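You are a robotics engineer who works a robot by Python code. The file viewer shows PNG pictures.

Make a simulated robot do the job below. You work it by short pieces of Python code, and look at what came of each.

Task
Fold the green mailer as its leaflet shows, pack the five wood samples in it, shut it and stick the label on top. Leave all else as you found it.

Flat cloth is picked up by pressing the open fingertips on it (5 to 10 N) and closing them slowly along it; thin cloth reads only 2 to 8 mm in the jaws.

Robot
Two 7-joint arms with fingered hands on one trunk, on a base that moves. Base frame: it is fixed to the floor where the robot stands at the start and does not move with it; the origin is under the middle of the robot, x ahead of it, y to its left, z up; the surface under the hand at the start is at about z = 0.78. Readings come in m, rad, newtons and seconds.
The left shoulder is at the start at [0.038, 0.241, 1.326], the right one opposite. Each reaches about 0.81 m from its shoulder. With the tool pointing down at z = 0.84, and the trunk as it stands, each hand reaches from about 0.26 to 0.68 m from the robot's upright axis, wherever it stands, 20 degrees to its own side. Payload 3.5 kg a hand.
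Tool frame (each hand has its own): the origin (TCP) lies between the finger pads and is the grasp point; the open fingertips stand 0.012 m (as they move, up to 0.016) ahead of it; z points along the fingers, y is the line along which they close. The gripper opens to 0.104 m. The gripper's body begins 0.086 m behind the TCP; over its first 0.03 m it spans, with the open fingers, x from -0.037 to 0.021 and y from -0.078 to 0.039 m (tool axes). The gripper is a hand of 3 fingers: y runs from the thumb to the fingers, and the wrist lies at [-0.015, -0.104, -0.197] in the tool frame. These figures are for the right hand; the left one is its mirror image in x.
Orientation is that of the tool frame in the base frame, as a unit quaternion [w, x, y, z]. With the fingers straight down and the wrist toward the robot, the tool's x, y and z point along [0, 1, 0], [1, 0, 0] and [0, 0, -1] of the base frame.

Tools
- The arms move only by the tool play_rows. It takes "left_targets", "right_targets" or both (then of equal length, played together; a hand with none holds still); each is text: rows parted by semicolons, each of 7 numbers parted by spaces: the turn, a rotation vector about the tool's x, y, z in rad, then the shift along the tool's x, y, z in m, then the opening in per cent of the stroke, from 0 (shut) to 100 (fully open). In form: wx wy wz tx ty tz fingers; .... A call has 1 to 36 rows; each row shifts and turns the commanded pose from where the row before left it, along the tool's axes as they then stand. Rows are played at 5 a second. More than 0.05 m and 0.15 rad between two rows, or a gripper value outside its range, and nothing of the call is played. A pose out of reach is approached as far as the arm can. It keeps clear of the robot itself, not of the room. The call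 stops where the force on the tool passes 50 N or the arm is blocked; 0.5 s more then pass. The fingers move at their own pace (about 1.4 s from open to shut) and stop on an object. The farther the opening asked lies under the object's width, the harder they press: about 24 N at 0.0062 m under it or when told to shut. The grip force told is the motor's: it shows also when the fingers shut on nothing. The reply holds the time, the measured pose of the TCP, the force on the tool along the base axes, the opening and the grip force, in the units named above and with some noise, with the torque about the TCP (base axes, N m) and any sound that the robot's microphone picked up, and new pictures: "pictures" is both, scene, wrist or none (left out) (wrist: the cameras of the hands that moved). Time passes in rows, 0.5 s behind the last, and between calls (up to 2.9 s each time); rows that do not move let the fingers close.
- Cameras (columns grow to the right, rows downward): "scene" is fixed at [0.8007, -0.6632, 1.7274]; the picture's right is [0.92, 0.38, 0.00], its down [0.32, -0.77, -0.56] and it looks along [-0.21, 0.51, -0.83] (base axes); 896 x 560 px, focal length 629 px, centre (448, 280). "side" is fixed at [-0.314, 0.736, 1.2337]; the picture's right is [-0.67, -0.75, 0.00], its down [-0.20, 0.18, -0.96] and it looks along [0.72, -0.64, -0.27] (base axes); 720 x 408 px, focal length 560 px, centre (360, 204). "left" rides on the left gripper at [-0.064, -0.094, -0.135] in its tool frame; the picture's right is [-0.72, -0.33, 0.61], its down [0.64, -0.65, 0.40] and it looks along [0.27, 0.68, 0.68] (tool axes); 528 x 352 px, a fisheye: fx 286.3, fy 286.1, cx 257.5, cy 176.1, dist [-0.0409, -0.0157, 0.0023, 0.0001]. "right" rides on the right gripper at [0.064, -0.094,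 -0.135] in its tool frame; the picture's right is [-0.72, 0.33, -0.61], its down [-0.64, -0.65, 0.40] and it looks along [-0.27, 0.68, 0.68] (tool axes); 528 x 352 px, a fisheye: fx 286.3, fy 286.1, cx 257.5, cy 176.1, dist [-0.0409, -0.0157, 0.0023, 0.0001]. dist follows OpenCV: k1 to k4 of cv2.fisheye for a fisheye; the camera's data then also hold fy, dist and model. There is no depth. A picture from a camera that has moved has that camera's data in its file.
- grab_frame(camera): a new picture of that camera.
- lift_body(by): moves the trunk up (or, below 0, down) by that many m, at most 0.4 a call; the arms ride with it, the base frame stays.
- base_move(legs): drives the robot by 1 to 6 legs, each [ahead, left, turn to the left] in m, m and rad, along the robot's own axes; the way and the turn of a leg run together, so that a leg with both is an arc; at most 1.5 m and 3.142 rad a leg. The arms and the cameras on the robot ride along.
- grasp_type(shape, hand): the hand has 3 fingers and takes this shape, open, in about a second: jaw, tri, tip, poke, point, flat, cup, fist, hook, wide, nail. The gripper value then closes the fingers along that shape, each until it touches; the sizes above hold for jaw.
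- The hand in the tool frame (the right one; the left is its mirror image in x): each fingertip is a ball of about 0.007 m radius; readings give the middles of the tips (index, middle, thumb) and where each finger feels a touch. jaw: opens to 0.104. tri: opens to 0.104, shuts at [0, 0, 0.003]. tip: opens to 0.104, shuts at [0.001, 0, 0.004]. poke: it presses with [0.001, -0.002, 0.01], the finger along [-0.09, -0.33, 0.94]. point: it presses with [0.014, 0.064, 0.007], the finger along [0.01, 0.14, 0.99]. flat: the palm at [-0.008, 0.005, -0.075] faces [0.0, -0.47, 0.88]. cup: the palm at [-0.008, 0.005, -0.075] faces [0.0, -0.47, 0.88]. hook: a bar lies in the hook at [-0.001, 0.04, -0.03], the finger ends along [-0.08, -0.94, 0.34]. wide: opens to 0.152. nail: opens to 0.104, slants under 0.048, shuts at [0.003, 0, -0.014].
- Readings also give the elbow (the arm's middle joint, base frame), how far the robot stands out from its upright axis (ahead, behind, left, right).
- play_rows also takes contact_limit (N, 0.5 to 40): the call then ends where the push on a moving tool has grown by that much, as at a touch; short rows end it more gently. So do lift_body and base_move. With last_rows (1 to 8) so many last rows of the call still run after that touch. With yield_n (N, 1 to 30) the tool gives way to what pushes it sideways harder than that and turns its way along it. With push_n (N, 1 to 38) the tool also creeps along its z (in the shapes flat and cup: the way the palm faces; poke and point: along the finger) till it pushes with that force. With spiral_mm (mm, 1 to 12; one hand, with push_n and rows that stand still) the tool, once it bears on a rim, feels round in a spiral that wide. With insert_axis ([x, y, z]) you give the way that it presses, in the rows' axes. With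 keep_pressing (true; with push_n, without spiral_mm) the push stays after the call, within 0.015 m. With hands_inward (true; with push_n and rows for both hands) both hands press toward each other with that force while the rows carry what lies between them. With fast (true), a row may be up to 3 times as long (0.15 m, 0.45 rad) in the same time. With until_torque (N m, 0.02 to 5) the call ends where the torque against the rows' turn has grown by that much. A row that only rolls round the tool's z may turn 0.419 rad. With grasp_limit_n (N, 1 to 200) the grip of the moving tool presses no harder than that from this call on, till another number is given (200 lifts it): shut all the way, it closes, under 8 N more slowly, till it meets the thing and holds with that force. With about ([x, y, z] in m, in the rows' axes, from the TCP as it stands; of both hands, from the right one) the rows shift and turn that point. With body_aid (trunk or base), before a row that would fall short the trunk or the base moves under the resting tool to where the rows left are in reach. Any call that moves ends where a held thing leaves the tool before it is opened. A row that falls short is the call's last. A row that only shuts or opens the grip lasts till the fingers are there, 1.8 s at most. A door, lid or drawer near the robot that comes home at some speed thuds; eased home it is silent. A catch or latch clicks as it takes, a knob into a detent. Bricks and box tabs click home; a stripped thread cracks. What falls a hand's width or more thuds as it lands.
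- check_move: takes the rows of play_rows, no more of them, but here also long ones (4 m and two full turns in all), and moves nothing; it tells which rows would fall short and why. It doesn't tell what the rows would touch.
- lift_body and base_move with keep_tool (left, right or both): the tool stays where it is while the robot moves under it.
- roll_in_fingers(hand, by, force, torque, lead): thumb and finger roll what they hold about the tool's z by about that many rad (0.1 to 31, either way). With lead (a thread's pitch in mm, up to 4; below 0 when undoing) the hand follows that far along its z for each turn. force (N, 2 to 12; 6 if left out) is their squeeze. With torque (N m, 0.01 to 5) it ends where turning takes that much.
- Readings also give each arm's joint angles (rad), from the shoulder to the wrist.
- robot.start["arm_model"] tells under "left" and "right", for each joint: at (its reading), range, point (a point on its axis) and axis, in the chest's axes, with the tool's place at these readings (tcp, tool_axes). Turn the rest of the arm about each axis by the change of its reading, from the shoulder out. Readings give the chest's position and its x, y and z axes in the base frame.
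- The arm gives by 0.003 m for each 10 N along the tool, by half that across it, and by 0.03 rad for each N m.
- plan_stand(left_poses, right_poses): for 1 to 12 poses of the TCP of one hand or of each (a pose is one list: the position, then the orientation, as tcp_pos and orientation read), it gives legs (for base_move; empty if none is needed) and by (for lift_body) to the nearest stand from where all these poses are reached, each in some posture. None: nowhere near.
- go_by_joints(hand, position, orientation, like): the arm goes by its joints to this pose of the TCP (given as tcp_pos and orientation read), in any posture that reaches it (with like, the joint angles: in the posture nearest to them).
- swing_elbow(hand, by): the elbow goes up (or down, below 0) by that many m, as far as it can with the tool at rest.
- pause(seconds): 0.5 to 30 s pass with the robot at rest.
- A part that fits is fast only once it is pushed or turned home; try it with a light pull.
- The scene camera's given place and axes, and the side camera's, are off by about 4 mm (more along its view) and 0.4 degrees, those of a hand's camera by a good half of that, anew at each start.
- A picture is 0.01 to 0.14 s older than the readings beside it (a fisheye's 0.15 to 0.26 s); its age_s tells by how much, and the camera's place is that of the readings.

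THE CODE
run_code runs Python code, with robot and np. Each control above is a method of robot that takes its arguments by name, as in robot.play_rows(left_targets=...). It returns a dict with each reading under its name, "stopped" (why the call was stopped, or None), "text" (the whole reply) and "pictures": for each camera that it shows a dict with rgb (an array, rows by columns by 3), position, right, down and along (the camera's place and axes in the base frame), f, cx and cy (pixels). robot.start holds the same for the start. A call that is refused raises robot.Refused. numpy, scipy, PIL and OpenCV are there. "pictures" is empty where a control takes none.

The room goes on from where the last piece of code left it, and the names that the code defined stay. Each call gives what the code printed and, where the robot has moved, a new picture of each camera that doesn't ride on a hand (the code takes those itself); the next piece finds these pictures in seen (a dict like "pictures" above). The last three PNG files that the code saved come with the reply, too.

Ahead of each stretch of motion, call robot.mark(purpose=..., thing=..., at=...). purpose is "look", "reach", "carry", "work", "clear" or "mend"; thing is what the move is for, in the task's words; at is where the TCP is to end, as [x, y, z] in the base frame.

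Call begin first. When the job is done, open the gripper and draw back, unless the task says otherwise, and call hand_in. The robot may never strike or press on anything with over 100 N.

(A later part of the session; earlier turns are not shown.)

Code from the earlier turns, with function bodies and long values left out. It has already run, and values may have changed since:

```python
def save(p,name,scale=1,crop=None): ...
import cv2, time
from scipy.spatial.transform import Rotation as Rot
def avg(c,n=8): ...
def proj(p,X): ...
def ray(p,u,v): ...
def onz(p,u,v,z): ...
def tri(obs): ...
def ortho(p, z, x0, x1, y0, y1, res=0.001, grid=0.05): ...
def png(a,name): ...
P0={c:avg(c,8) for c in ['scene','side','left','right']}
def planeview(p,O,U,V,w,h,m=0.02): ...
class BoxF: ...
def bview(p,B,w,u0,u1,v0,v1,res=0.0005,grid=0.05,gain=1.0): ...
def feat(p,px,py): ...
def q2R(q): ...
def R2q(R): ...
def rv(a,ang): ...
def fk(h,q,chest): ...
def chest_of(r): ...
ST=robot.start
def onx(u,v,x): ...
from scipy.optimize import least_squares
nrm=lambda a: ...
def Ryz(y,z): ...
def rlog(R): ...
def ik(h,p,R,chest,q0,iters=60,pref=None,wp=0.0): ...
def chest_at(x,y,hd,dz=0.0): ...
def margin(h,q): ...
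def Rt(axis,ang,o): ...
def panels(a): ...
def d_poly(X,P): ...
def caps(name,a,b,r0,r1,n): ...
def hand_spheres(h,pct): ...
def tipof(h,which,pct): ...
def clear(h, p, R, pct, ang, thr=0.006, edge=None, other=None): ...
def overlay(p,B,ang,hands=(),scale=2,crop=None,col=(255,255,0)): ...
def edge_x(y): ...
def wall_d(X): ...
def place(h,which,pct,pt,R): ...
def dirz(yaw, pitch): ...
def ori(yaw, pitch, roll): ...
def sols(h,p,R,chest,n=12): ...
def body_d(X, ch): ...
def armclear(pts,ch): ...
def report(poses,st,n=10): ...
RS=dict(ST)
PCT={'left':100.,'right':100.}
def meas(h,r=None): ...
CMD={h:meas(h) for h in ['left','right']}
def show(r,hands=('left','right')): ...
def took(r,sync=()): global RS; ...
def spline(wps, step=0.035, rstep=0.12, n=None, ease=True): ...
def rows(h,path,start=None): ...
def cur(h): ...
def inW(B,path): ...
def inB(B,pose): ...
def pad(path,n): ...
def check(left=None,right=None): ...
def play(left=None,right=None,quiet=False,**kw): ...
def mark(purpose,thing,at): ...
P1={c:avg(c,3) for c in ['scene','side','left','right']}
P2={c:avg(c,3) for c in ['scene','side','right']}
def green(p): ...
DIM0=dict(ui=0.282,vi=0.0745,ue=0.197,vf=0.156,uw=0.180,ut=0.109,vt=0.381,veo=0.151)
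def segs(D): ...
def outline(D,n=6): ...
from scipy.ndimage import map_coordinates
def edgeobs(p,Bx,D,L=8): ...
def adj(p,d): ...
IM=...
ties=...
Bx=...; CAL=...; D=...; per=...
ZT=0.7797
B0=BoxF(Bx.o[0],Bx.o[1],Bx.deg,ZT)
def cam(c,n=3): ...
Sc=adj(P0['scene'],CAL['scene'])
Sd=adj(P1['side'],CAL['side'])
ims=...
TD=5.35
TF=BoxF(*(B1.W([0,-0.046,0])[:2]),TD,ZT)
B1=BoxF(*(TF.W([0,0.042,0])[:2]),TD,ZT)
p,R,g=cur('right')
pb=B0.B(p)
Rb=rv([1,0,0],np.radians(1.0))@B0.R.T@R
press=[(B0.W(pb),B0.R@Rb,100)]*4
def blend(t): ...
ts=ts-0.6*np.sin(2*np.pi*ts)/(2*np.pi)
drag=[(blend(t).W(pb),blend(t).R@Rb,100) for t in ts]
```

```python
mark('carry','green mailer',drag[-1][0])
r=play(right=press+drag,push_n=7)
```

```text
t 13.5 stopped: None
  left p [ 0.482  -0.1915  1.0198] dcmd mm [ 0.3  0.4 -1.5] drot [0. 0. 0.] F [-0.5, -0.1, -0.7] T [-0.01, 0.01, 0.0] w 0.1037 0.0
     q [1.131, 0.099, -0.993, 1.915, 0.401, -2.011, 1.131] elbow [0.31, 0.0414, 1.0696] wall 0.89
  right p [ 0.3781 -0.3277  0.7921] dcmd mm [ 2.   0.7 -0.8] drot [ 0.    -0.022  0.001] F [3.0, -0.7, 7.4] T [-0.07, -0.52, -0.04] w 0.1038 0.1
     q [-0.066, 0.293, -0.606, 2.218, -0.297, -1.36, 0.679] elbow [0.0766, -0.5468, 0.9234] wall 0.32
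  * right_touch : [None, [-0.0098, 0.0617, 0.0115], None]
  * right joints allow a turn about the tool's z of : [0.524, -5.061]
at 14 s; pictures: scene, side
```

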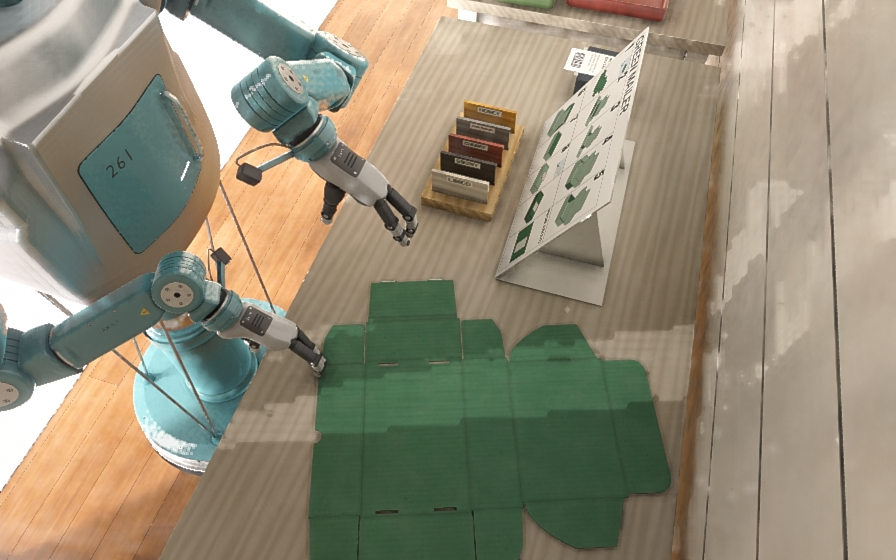

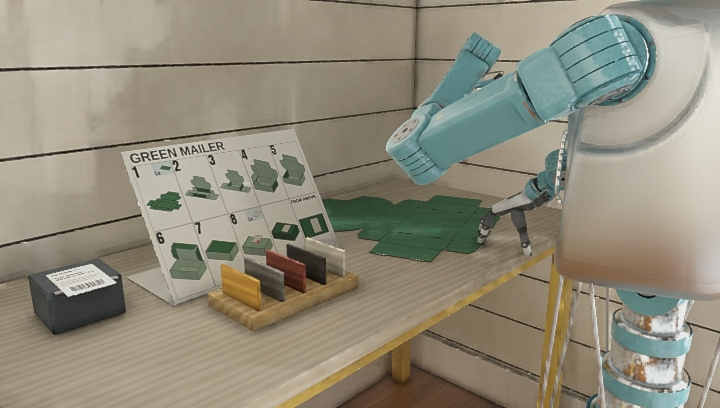

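```python
P3={c:cam(c,6) for c in ['scene','side','left','right']}; RS3=dict(RS)
def zoom(p,X,half,scale):
    u,v=proj(p,X); u,v=int(u),int(v); a=np.pad(p['rgb'],((200,200),(200,200),(0,0)))[v+200-half:v+200+half,u+200-half:u+200+half]
    return cv2.resize(a,None,fx=scale,fy=scale,interpolation=cv2.INTER_LANCZOS4)
def tipW(h,which,r=None):
    r=r or RS; p,R=meas(h,r); return p+R@np.array(r[h+'_fingertips'][{'idx':0,'mid':1,'th':2}[which]])
row1=[zoom(P3['right'],tipW('right','idx'),35,7),zoom(P3['right'],tipW('right','th'),35,7),zoom(P3['left'],tipW('left','idx'),35,7)]
row2=[zoom(P3['scene'],tipW('left','idx'),20,12.25),zoom(P3['scene'],tipW('right','idx'),20,12.25),zoom(P3['side'],(tipW('right','idx')+tipW('right','th'))/2+[0,0,0.03],40,6.125)]
png(np.concatenate([np.concatenate(row1,1),np.concatenate(row2,1)],0),'a.png')
save(P3['right'],'b.png',2); save(P3['left'],'c.png',2)
```

```text
at 14 s; pictures: a.png, b.png, c.png
```

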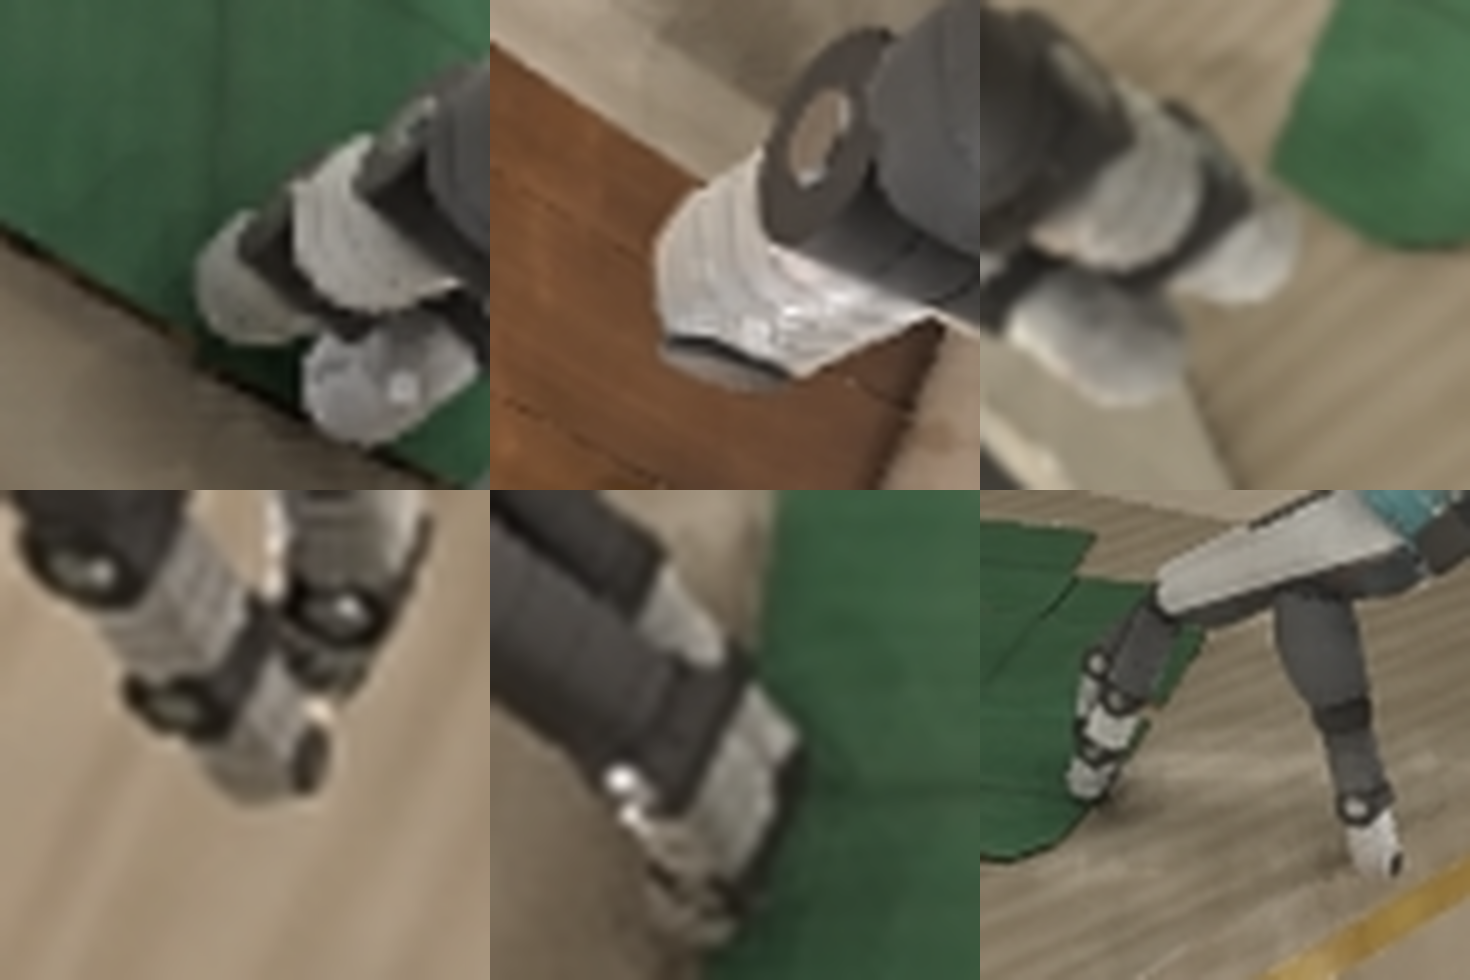

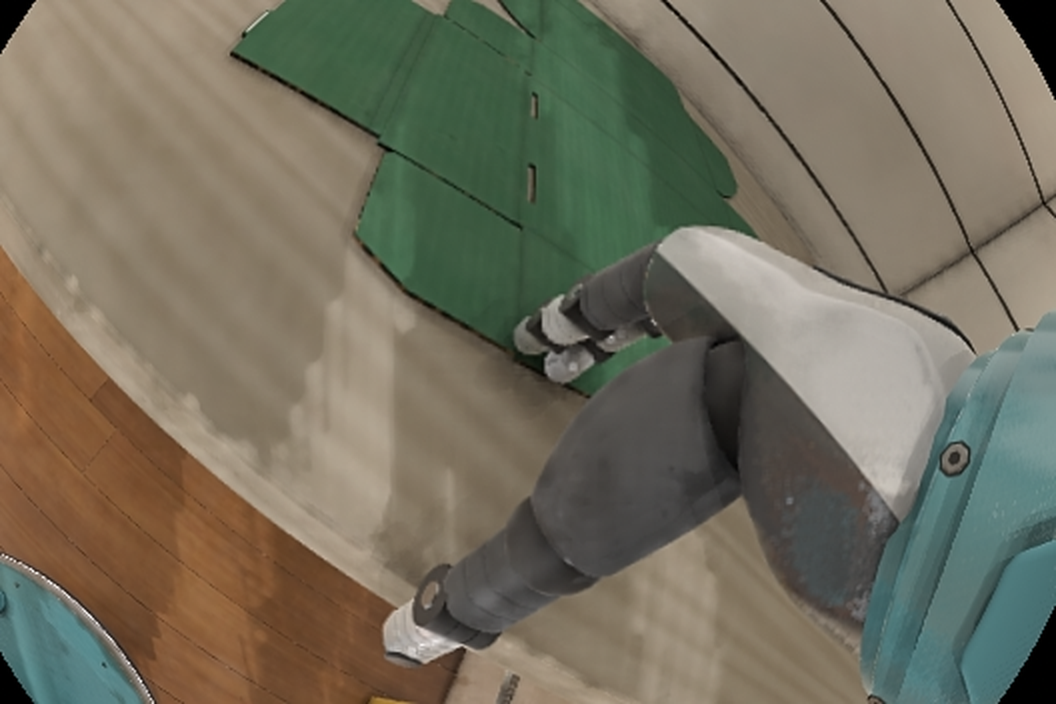

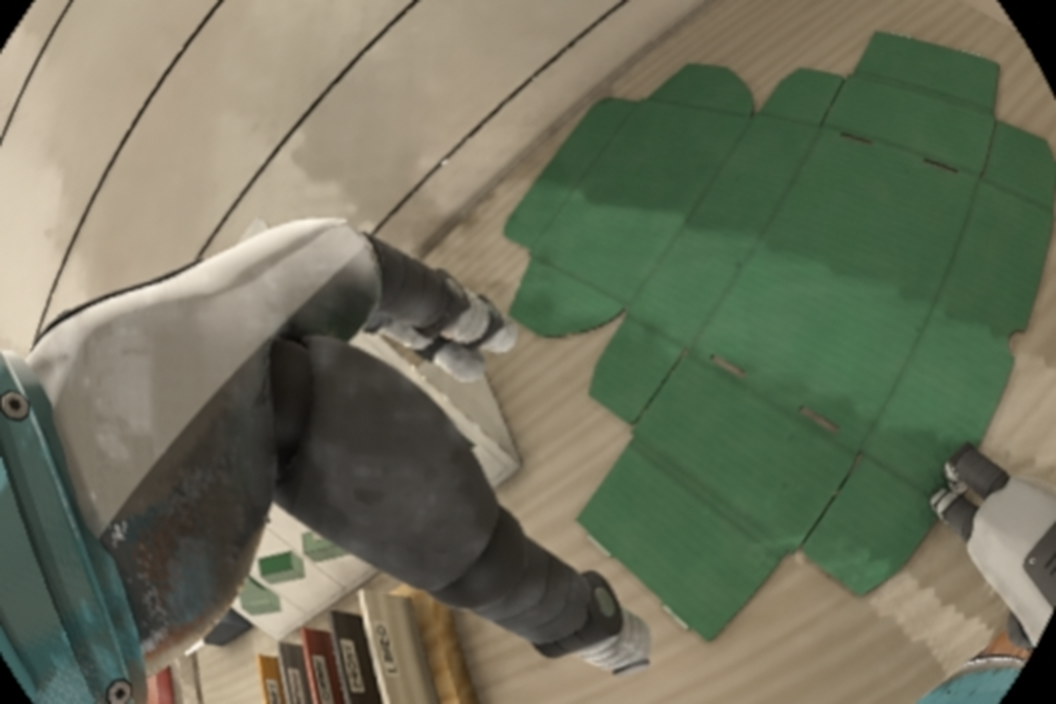

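```python
def fitflat(pics,B_,sel=None):
    for L in (8,4):
        OB=[[o for o in edgeobs(p,B_,D,L) if sel is None or sel(outline(D)[0][o[0]])] for p in pics]
        X,_=outline(D)
        def res(x):
            Xw=BoxF(x[0],x[1],x[2],ZT).W(np.c_[X,np.full(len(X),0.0013)]); R_=[]
            for p,ob in zip(pics,OB):
                if ob: R_+=list(((proj(p,Xw[[o[0] for o in ob]])-np.array([o[1] for o in ob]))*np.array([o[2] for o in ob])).sum(1))
            return np.array(R_)
        s=least_squares(res,[B_.o[0],B_.o[1],B_.deg],loss='soft_l1',x_scale=[.001,.001,.1]); B_=BoxF(*s.x,ZT)
    print('fit',B_.o,round(B_.deg,2),[len(o) for o in OB],'rms %.2f'%np.sqrt(np.mean(s.fun**2)))
    return B_
B0=fitflat(list(P3.values()),BoxF(0.624,-0.363,24.7,ZT))
Rd=ori(-50,90,0); pd=np.array([-0.015,0.0,0.02])
p,R,g=cur('right')
mid=(np.array([0.47,-0.345,0.825]),B0.R@ori(-30,90,0),100)
path=spline([cur('right'),(p+[0.012,0,0.02],R,100),mid,(B0.W(pd+[0,0,0.015]),B0.R@Rd,100)])
check(right=path)
report({'D0':('right',B0.W(pd-[0,0,0.02]),B0.R@Rd),'D1':('right',B1.W(pd-[0,0,0.02]),B1.R@Rd)},chest_of(RS))
```

```text
fit [ 0.6224 -0.3645  0.7797] 24.98 [89, 81, 124, 38] rms 0.21
every row is in reach
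right fingertips at the last pose, as now bent (base frame): [[0.623, -0.295, 0.801], [0.64, -0.298, 0.8], [0.598, -0.41, 0.803]]

   D0 10 reach 0.558 [ 0.98  0.33 -0.76  0.79  1.34 -1.1  -1.16] [ 0.34 -0.53  1.04] wall 0.32 body 0.17 wrist [ 0.6  -0.46  0.98]
   D1 9 reach 0.342 [ 0.41  0.67 -0.99  2.09  0.46 -1.02  0.25] [ 0.2  -0.63  0.98] wall 0.22 body 0.09 wrist [ 0.33 -0.38  0.98]
at 14 s; pictures: scene, side
```

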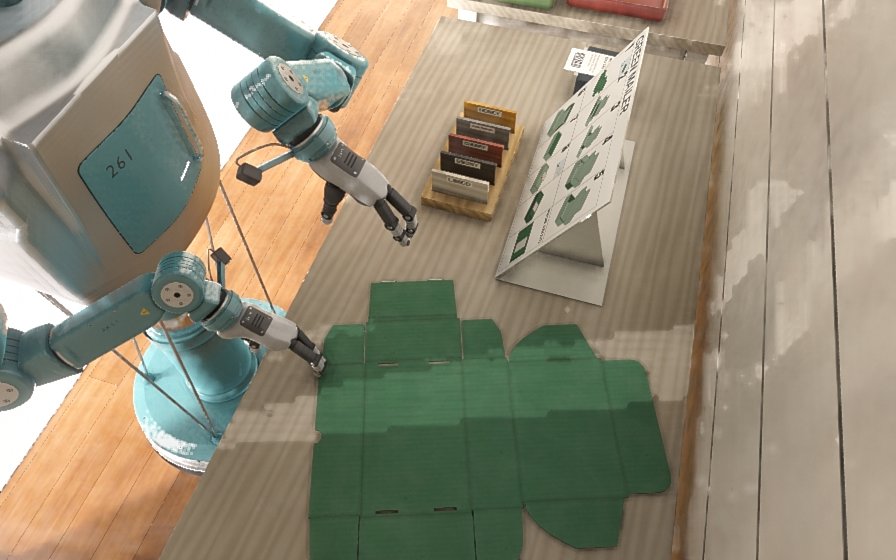

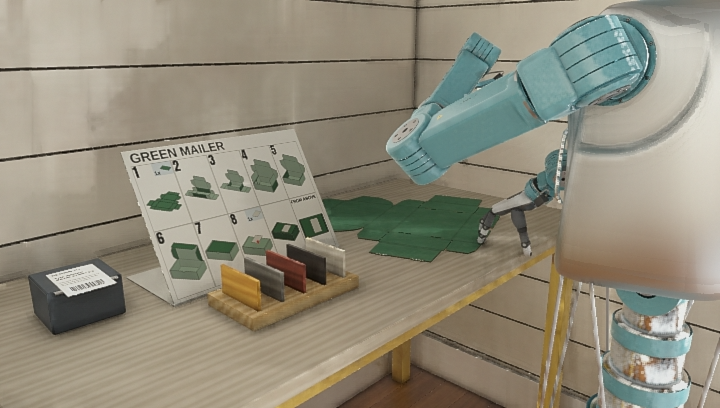

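```python
mark('mend','green mailer',B0.W([-0.015,0,0.0]))
r=play(right=path)
r=took(robot.grasp_type(shape='wide',hand='right')); show(r,['right']); print(r['right_fingertips'])
P4={c:cam(c,3) for c in ['scene','side','left','right']}
png(np.concatenate([zoom(P4['side'],meas('right')[0]+[0,0,0.04],60,5),zoom(P4['left'],meas('right')[0]+[0,0,0.04],100,3)],1),'a.png')
```

```text
t 17.0 stopped: None
  left p [ 0.482  -0.1916  1.0198] dcmd mm [ 0.3  0.3 -1.5] drot [0. 0. 0.] F [0.3, -0.7, 0.6] T [-0.01, 0.03, -0.01] w 0.1037 0.0
     q [1.133, 0.099, -0.993, 1.915, 0.401, -2.011, 1.131] elbow [0.31, 0.0414, 1.0696] wall 0.89
  right p [ 0.6146 -0.3511  0.8062] dcmd mm [-1.5 -0.2 -8.5] drot [-0.003  0.023 -0.001] F [0.5, 0.4, 0.8] T [-0.02, -0.01, 0.0] w 0.1038 0.0
     q [0.956, 0.326, -0.632, 0.874, 1.227, -1.21, -1.091] elbow [0.3392, -0.5283, 1.0367] wall 0.32
  * right joints allow a turn about the tool's z of : [2.618, -0.175]
t 17.9 stopped: None
  right p [ 0.6147 -0.3509  0.8057] dcmd mm [-1.4 -0.  -9. ] drot [-0.001  0.02  -0.005] F [0.5, -0.6, -0.5] T [0.02, -0.03, 0.0] w 0.151 0.0
     q [0.953, 0.326, -0.63, 0.878, 1.225, -1.206, -1.089] elbow [0.3369, -0.5278, 1.0375] wall 0.32
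[[0.0056, 0.0821, -0.0135], [-0.011, 0.0822, -0.0116], [0.0011, -0.0832, -0.0143]]
at 18 s; pictures: scene, side, a.png
```

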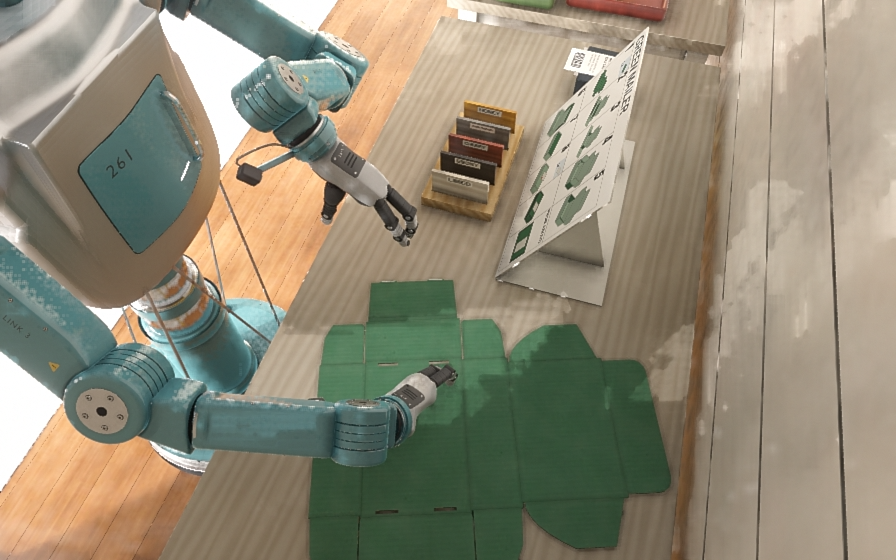

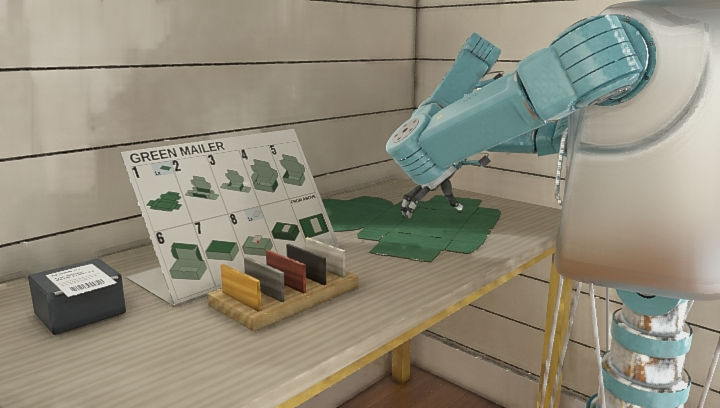

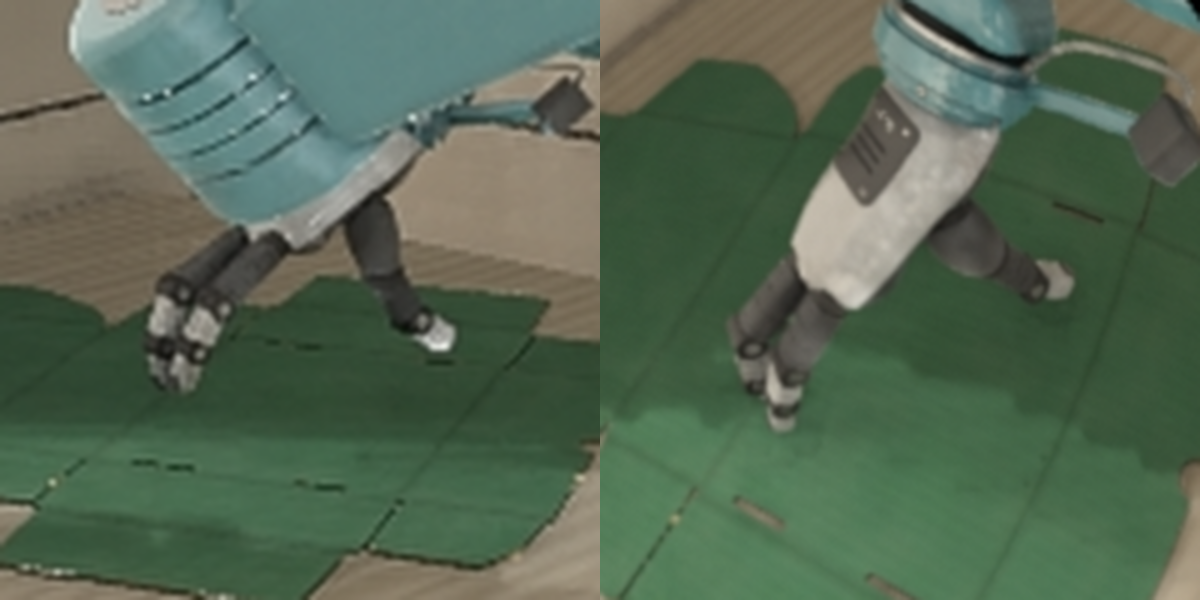

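```python
def getcmd(h):
    key=h+' fingertips at the last pose, as now bent (base frame)'
    f=lambda s:np.array(robot.check_move(**{h+'_targets':s+' %.1f'%PCT[h]})[key])
    a=f('0 0 0 0 0 0'); z=(f('0 0 0 0 0 -2')-a).mean(0)/-2; y=(f('0 0 0 0 2 0')-a).mean(0)/2
    R=Ryz(y,z); p=(a-np.array(RS[h+'_fingertips'])@R.T).mean(0); CMD[h]=(p,R); return p,R
for h in ['left','right']:
    p,R=getcmd(h); pm,Rm=meas(h); print(h,p,(pm-p)*1e3,rlog(Rm@R.T))
tips=np.array(RS['right_fingertips'])
Rd=ori(-50,90,0)@rv([0,1,0],np.radians(-14))@rv([1,0,0],np.radians(-0.85))
print(tips@Rd.T)
pd=np.array([-0.015,0.0,0.0]); pd[2]=0.0023+0.007-(tips@Rd.T)[:,2].min()
print(pd,pd+tips@Rd.T)
path=spline([cur('right'),(B0.W(pd+[0,0,0.006]),B0.R@Rd,100)]); print(len(path)); check(right=path)
```

```text
Traceback (most recent call last):
  File "code21", line 8, in <module>
    p,R=getcmd(h); pm,Rm=meas(h); print(h,p,(pm-p)*1e3,rlog(Rm@R.T))
        ~~~~~~^^^
  File "code21", line 5, in getcmd
    a=f('0 0 0 0 0 0'); z=(f('0 0 0 0 0 -2')-a).mean(0)/-2; y=(f('0 0 0 0 2 0')-a).mean(0)/2
                           ~^^^^^^^^^^^^^^^^
  File "code21", line 4, in <lambda>
    f=lambda s:np.array(robot.check_move(**{h+'_targets':s+' %.1f'%PCT[h]})[key])
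                        ~~~~~~~~~~~~~~~~^^^^^^^^^^^^^^^^^^^^^^^^^^^^^^^^^^^
Refused: -2.0 is not a number from -1.5 to 1.5
at 18 s; pictures: scene, side
```

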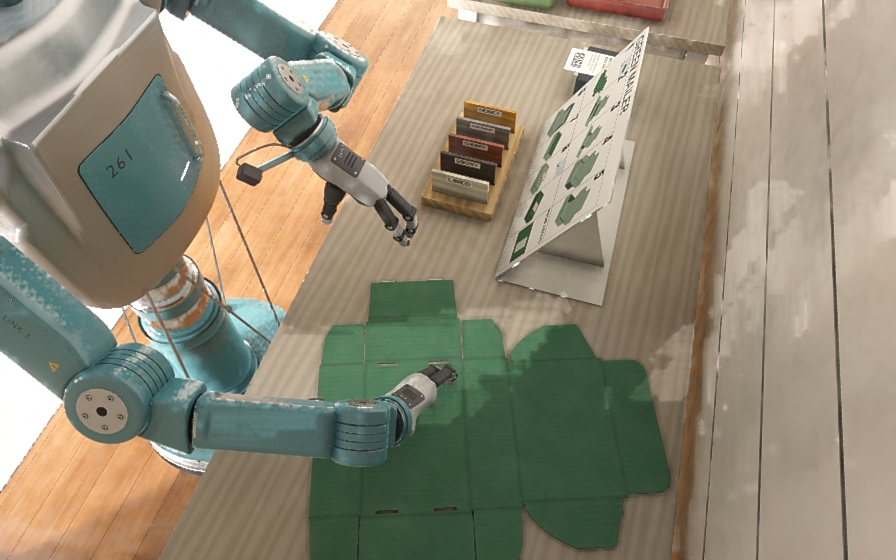

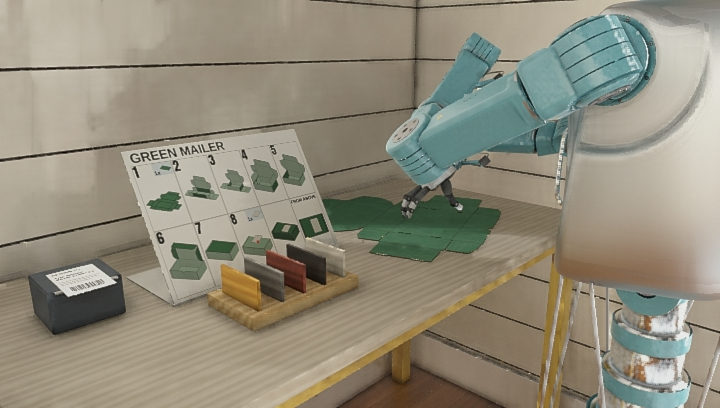

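```python
def getcmd(h):
    key=h+' fingertips at the last pose, as now bent (base frame)'
    f=lambda s:np.array(robot.check_move(**{h+'_targets':s+' %.1f'%PCT[h]})[key])
    a=f('0 0 0 0 0 0'); z=(f('0 0 0 0 0 -1')-a).mean(0)/-1; y=(f('0 0 0 0 1 0')-a).mean(0)
    R=Ryz(y,z); p=(a-np.array(RS[h+'_fingertips'])@R.T).mean(0); CMD[h]=(p,R); return p,R
t=time.time()
for h in ['left','right']:
    p,R=getcmd(h); pm,Rm=meas(h); print(h,p,(pm-p)*1e3,rlog(Rm@R.T))
print(time.time()-t)
tips=np.array(RS['right_fingertips'])
Rd=ori(-50,90,0)@rv([0,1,0],np.radians(-14))@rv([1,0,0],np.radians(-0.85))
print(tips@Rd.T)
pd=np.array([-0.015,0.0,0.0]); pd[2]=0.0023+0.007-(tips@Rd.T)[:,2].min()
print(pd,pd+tips@Rd.T)
path=spline([cur('right'),(B0.W(pd+[0,0,0.006]),B0.R@Rd,100)]); print(len(path)); check(right=path)
```

```text
left [ 0.4825 -0.192   1.0204] [-0.3841  0.4962 -0.6717] [-0.     -0.002  -0.0017]
right [ 0.6139 -0.3521  0.8048] [0.7981 1.1874 0.8882] [ 0.0023 -0.001  -0.0009]
3.5338962078094482
[[-0.0685  0.0457  0.0129]
 [-0.058   0.0585  0.0151]
 [ 0.0612 -0.0568  0.0124]]
[-0.015   0.     -0.0031] [[-0.0835  0.0457  0.0098]
 [-0.073   0.0585  0.012 ]
 [ 0.0462 -0.0568  0.0093]]
3
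every row is in reach
right fingertips at the last pose, as now bent (base frame): [[0.628, -0.269, 0.796], [0.645, -0.274, 0.798], [0.591, -0.43, 0.794]]
at 18 s; pictures: scene, side
```

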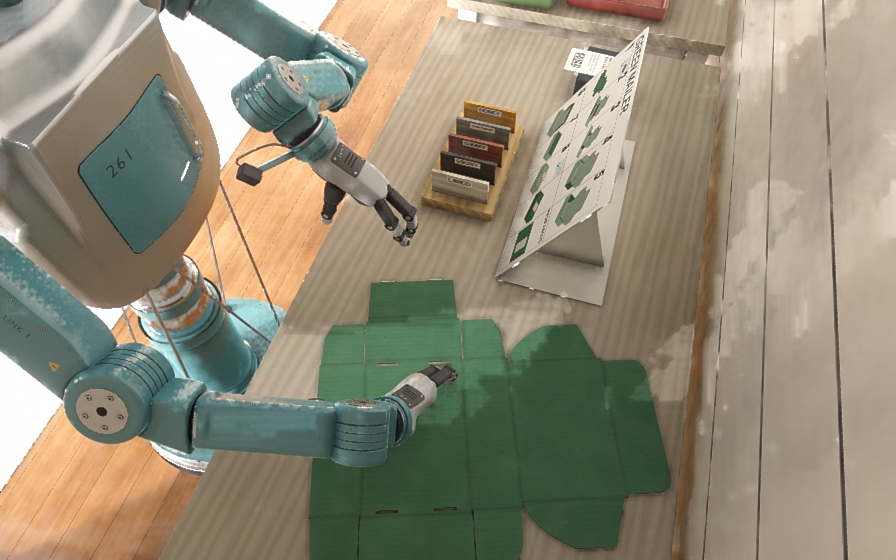

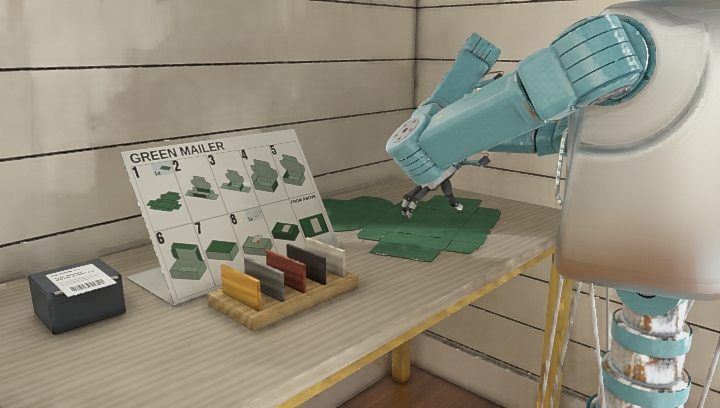

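```python
def play(left=None,right=None,quiet=False,**kw):
    n=max(len(left or []),len(right or [])); hs=[]
    for h,pa in (('left',left),('right',right)):
        if pa: kw[h+'_targets']=rows(h,pad(pa,n)); hs.append((h,pa))
    r=took(robot.play_rows(**kw))
    for h,pa in hs: CMD[h]=(pa[-1][0],pa[-1][1]); PCT[h]=pa[-1][2]
    if r['stopped'] or 'push_n' in kw or 'yield_n' in kw or any('short' in k for k in r):
        for h,pa in hs: getcmd(h)
    if not quiet: show(r)
    return r
def show(r,hands=('left','right')):
    print('t',r.get('clock'),'stopped:',r['stopped'])
    known=set(ST.keys())
    for h in hands:
        p,R=meas(h,r)
        print(' ',h,'p',p,'dcmd mm',((p-CMD[h][0])*1e3).round(1),'drot',rlog(R@CMD[h][1].T).round(3),'F',r[h+'_wrist_force'],'T',r[h+'_torque'],'w',r[h+'_grip_width'],r[h+'_gripper_force'])
        print('     q',r[h+'_joint angles'],'elbow',r[h+'_elbow'],'wall %.2f'%wall_d(r[h+'_elbow']))
    for k,v in r.items():
        if k not in known and 'allow a turn' not in k and not k.startswith('stopped'):
            print('  *',k,':',v)
            if k.endswith('_touch'): print('     rel',[None if t is None else ((np.array(t)-f)*1e3).round(1) for t,f in zip(v,r[k[:-6]+'_fingertips'])])
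mark('mend','green mailer',B0.W(pd))
r=play(right=path+[(B0.W(pd+[0,0,0.002]),B0.R@Rd,100)],quiet=True)
mark('carry','green mailer',B1.W(pd))
drag=[(blend(t).W(pd),blend(t).R@Rd,100) for t in [0,0,0,0,0.015,0.045,0.08,0.115]]
r=play(right=drag,push_n=6); print(r['right_fingertips'])
Bn=fitflat([cam(c,2) for c in ['scene','side','left']],blend(0.08)); print(blend(0.115).o,blend(0.115).deg)
```

```text
t 21.6 stopped: None
  left p [ 0.4818 -0.1914  1.0197] dcmd mm [-0.7  0.6 -0.7] drot [-0.    -0.002 -0.002] F [0.0, -0.5, 0.6] T [-0.02, -0.01, 0.02] w 0.1037 0.0
     q [1.131, 0.099, -0.993, 1.915, 0.401, -2.011, 1.131] elbow [0.31, 0.0414, 1.0696] wall 0.89
  right p [ 0.594  -0.3433  0.7739] dcmd mm [3.3 0.8 5.7] drot [-0.005  0.     0.003] F [3.9, -1.3, 9.5] T [-0.21, 0.13, 0.19] w 0.1518 0.1
     q [0.695, 0.424, -0.656, 1.285, 0.988, -0.948, -0.934] elbow [0.2838, -0.5595, 0.9937] wall 0.29
  * right_touch : [[0.008, 0.0849, -0.01], None, [0.0002, -0.0841, -0.01]]
     rel [array([1.7, 2. , 4.8]), None, array([ 1.7, -0.5,  4.6])]
[[0.0063, 0.0829, -0.0148], [-0.01, 0.0826, -0.0128], [-0.0015, -0.0836, -0.0146]]
fit [ 0.6151 -0.3621  0.7797] 24.38 [85, 79, 102] rms 0.20
[ 0.5939 -0.3571  0.7797] 22.724366380951263
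at 22 s; pictures: scene, side
```

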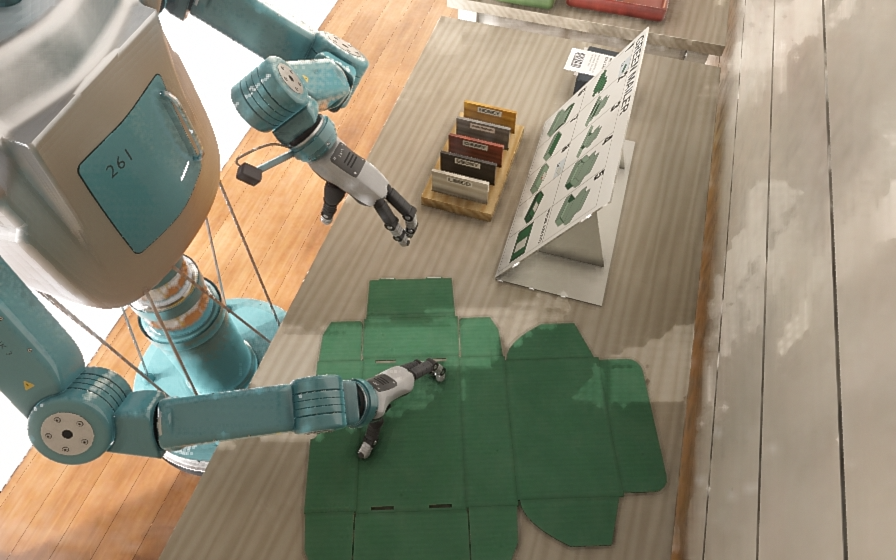

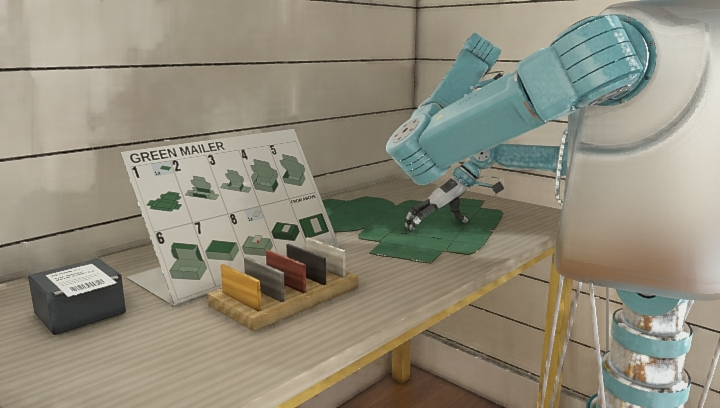

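```python
B0=Bn; pb,Rb=inB(B0,CMD['right']); pm0=B0.B(meas('right')[0]); print(pb,pm0)
drag=[(blend(t).W(pb),blend(t).R@Rb,100) for t in [0.02,0.06,0.11,0.16,0.2]]
r=play(right=drag,push_n=7); print(r['right_fingertips'])
Bn=fitflat([cam(c,2) for c in ['scene','side','left']],blend(0.1)); print(blend(0.2).o,blend(0.2).deg, 'slip',Bn.B(meas('right')[0])-pm0)
```

```text
[-0.0265 -0.0148 -0.0115] [-0.0258 -0.0115 -0.0058]
t 23.2 stopped: None
  left p [ 0.4817 -0.1915  1.0198] dcmd mm [-0.8  0.5 -0.6] drot [-0.    -0.002 -0.002] F [-0.4, 0.2, -0.3] T [-0.01, 0.0, 0.02] w 0.1037 0.0
     q [1.131, 0.099, -0.993, 1.915, 0.401, -2.011, 1.131] elbow [0.31, 0.0414, 1.0696] wall 0.89
  right p [ 0.5484 -0.3299  0.7734] dcmd mm [4.5 0.7 7.6] drot [-0.003 -0.007 -0.001] F [5.3, -1.3, 14.1] T [-0.12, 0.21, 0.03] w 0.1515 0.0
     q [0.552, 0.464, -0.653, 1.539, 0.799, -0.953, -0.681] elbow [0.2468, -0.5795, 0.9745] wall 0.27
  * right_touch : [[0.0067, 0.0861, -0.0104], None, [-0.0001, -0.0838, -0.0111]]
     rel [array([1.5, 2.9, 4.6]), None, array([0.8, 0.1, 4.5])]
[[0.0052, 0.0832, -0.015], [-0.01, 0.0826, -0.0128], [-0.0009, -0.0839, -0.0156]]
fit [ 0.5937 -0.3562  0.7797] 22.65 [85, 80, 102] rms 0.21
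[ 0.5669 -0.3498  0.7797] 20.571220358285927 slip [-0.0159 -0.0201 -0.0005]
at 23 s; pictures: scene, side
```

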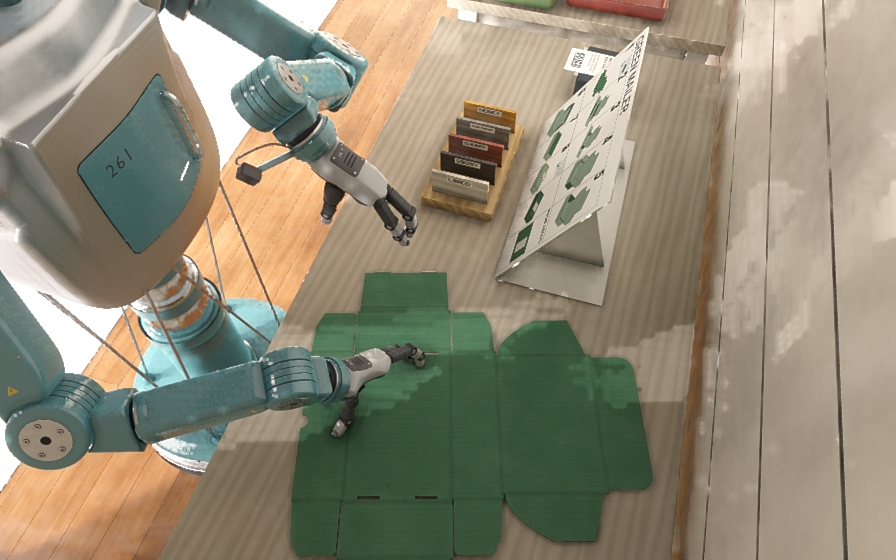

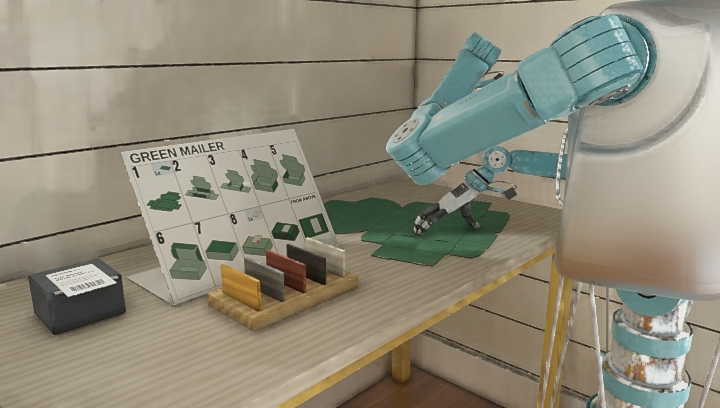

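```python
B0=Bn
tR=np.array([[0.0056,0.0821,-0.0135],[-0.011,0.0822,-0.0116],[0.0011,-0.0832,-0.0143]])
tL=np.array(RS['left_fingertips'])
RhR=rv([1,0,0],np.radians(-4))@ori(0,90,0)@rv([0,1,0],np.radians(-12))
RhL=rv([1,0,0],np.radians(-5))@ori(0,90,0)
print(tR@RhR.T); print(tL@RhL.T)
fR=lambda u,v,w: np.array([u,v,w])-RhR@tR[0]
fL=lambda u,v,w: np.array([u,v,w])-RhL@tL[1]
p,R,g=cur('right')
pr=spline([cur('right'),(p+[0.003,0,0.03],R,100),(B0.W(fR(0.12,0.06,0.04)),B0.R@rv([0,0,1],0.3)@RhR,100),(B0.W(fR(0.205,0.090,0.022)),B0.R@RhR,100),(B0.W(fR(0.205,0.090,0.009)),B0.R@RhR,100)])
pl=spline([cur('left'),(B0.W(fL(-0.245,0.085,0.05)),B0.R@RhL,100),(B0.W(fL(-0.245,0.086,0.011)),B0.R@RhL,100)],n=len(pr))
ts=np.linspace(0,1,15)[1:]; ts=ts-0.6*np.sin(2*np.pi*ts)/(2*np.pi)
dr=[(blend(t).W(fR(0.2005,0.0835,0.005)),blend(t).R@RhR,100) for t in ts]
dl=[(blend(t).W(fL(-0.245,0.080,0.007)),blend(t).R@RhL,100) for t in ts]
print(len(pr)); check(pl+dl,pr+dr)
png(overlay(cam('scene',1),B0,{},[('left',pl[-1][0],pl[-1][1],100),('right',pr[-1][0],pr[-1][1],140)],2),'a.png')
```

```text
[[-0.0083  0.0827  0.0063]
 [ 0.0083  0.083   0.0079]
 [-0.004  -0.082   0.0195]]
[[ 0.0064  0.0572 -0.0077]
 [-0.0113  0.0584 -0.0093]
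 [ 0.     -0.0583  0.003 ]]
11
every row is in reach
left fingertips at the last pose, as now bent (base frame): [[0.432, -0.067, 0.788], [0.431, -0.05, 0.787], [0.315, -0.072, 0.799]]
right fingertips at the last pose, as now bent (base frame): [[0.477, -0.492, 0.786], [0.478, -0.508, 0.787], [0.312, -0.513, 0.8]]
at 23 s; pictures: scene, side, a.png
```

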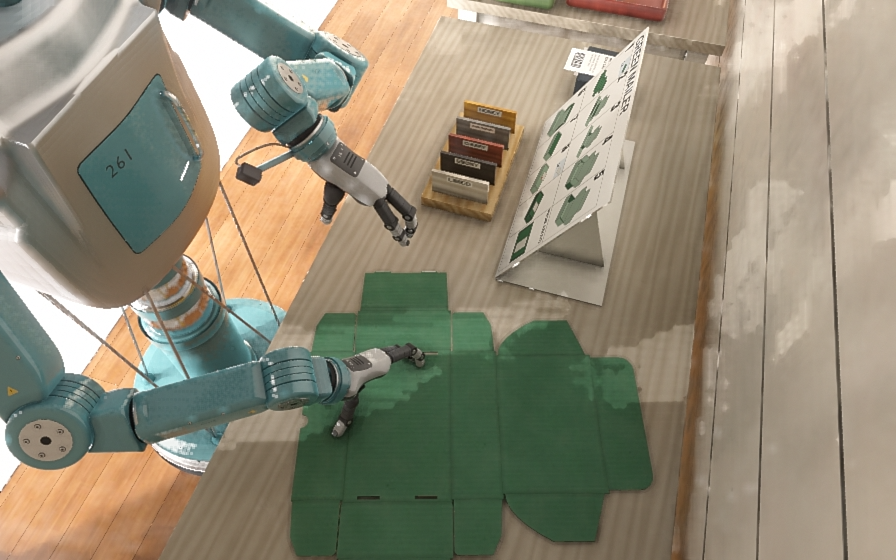

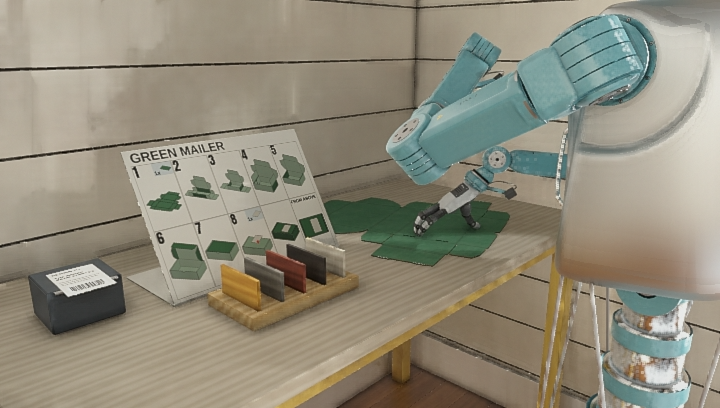

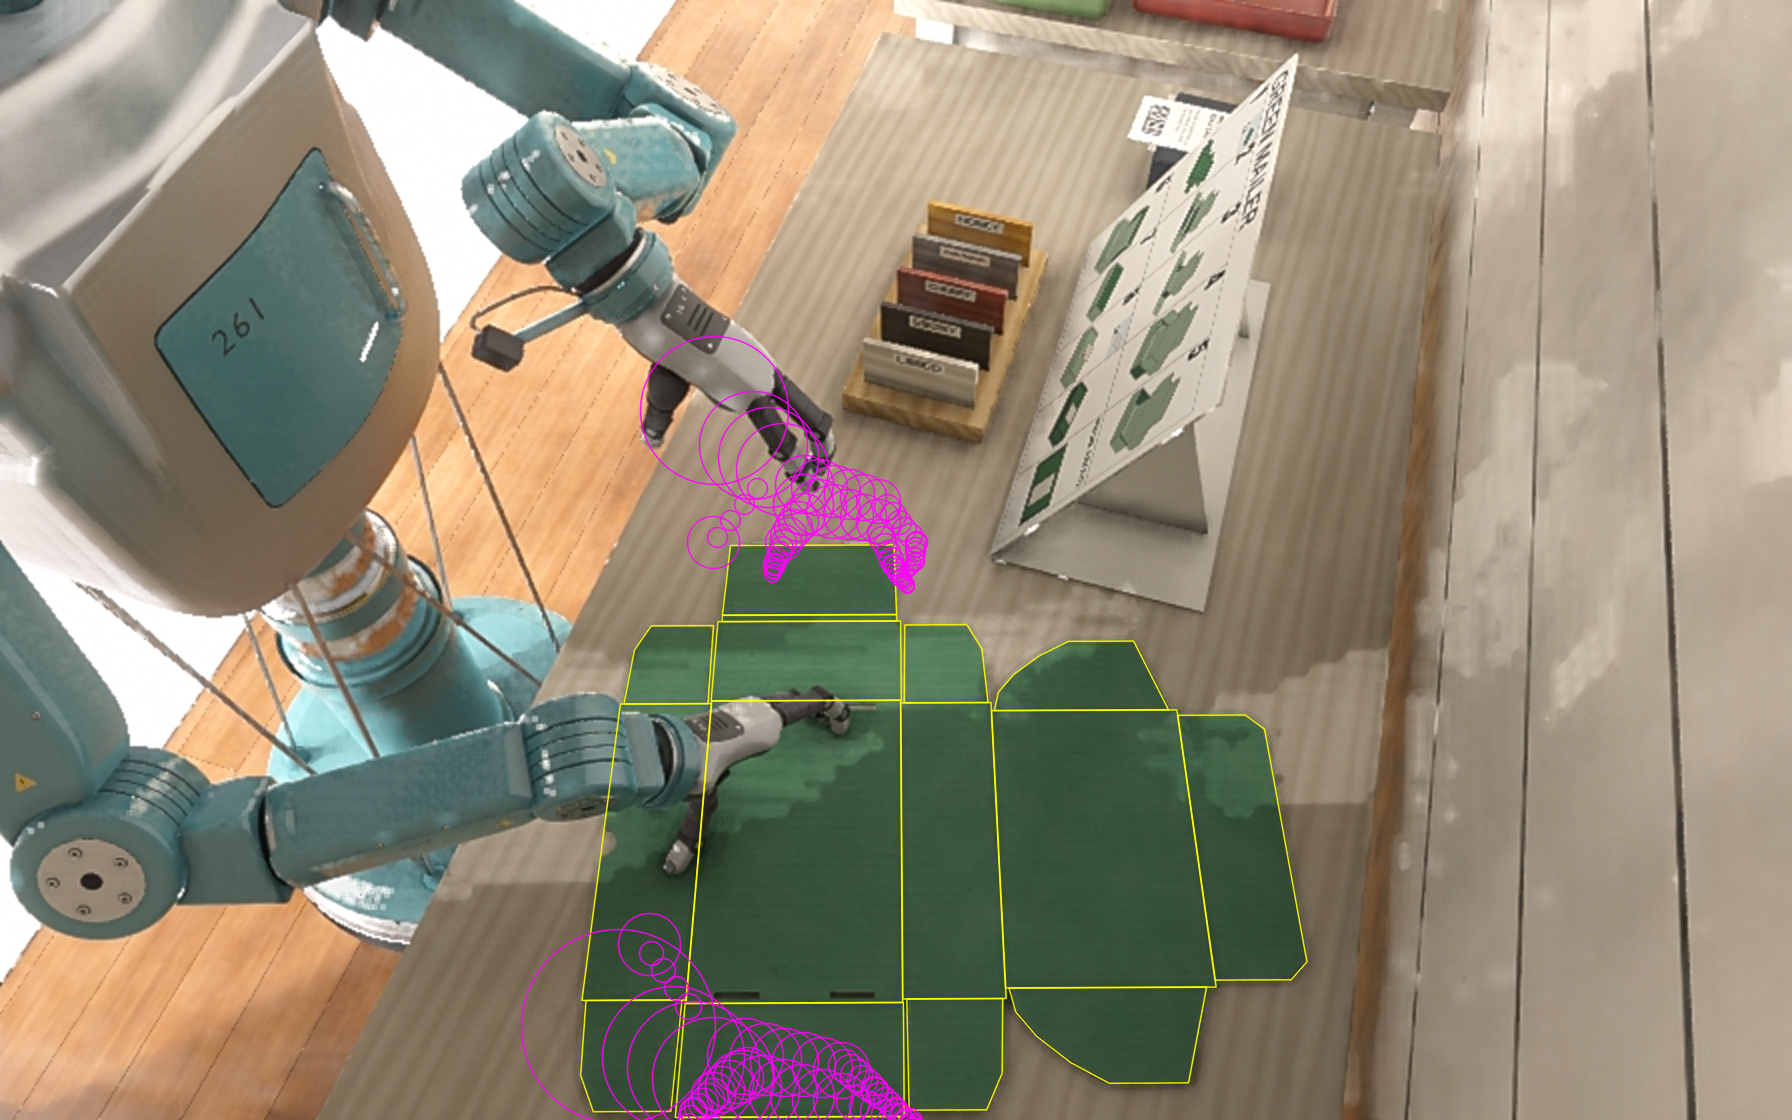

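```python
mark('mend','green mailer',pr[-1][0])
r=play(pl,pr)
P5={c:cam(c,3) for c in ['scene','side','left','right']}
B0=fitflat(list(P5.values()),B0)
for h in ['left','right']: print(h,[B0.B(tipW(h,k)) for k in ['idx','mid','th']])
png(np.concatenate([zoom(P5['left'],tipW('left','idx'),70,5),zoom(P5['right'],tipW('right','idx'),70,5)],1),'a.png')
```

```text
t 25.9 stopped: None
  left p [ 0.5294 -0.1302  0.8004] dcmd mm [ 0.3 -0.3  0.4] drot [-0.004 -0.    -0.002] F [0.2, 0.4, 0.1] T [0.02, -0.02, 0.0] w 0.1037 0.0
     q [0.949, 0.225, -1.234, 1.442, 0.298, -1.482, 1.395] elbow [0.2708, 0.0684, 1.0194] wall 0.92
  right p [ 0.6833 -0.55    0.7826] dcmd mm [0.8 0.3 0.2] drot [ 0.003 -0.002  0.003] F [-0.8, -0.2, -0.3] T [-0.02, -0.01, -0.03] w 0.1514 0.1
     q [0.843, 0.464, -0.433, 0.883, 0.621, -0.894, -0.363] elbow [0.3143, -0.5776, 1.0299] wall 0.27
fit [ 0.5919 -0.3561  0.7797] 22.5 [74, 70, 18, 16] rms 0.53
left [array([-0.2262,  0.086 ,  0.0129]), array([-0.2439,  0.0871,  0.0112]), array([-0.2326, -0.0295,  0.0238])]
right [array([0.2047, 0.0923, 0.0103]), array([0.2208, 0.0937, 0.0119]), array([ 0.2107, -0.0715,  0.0227])]
at 26 s; pictures: scene, side, a.png
```

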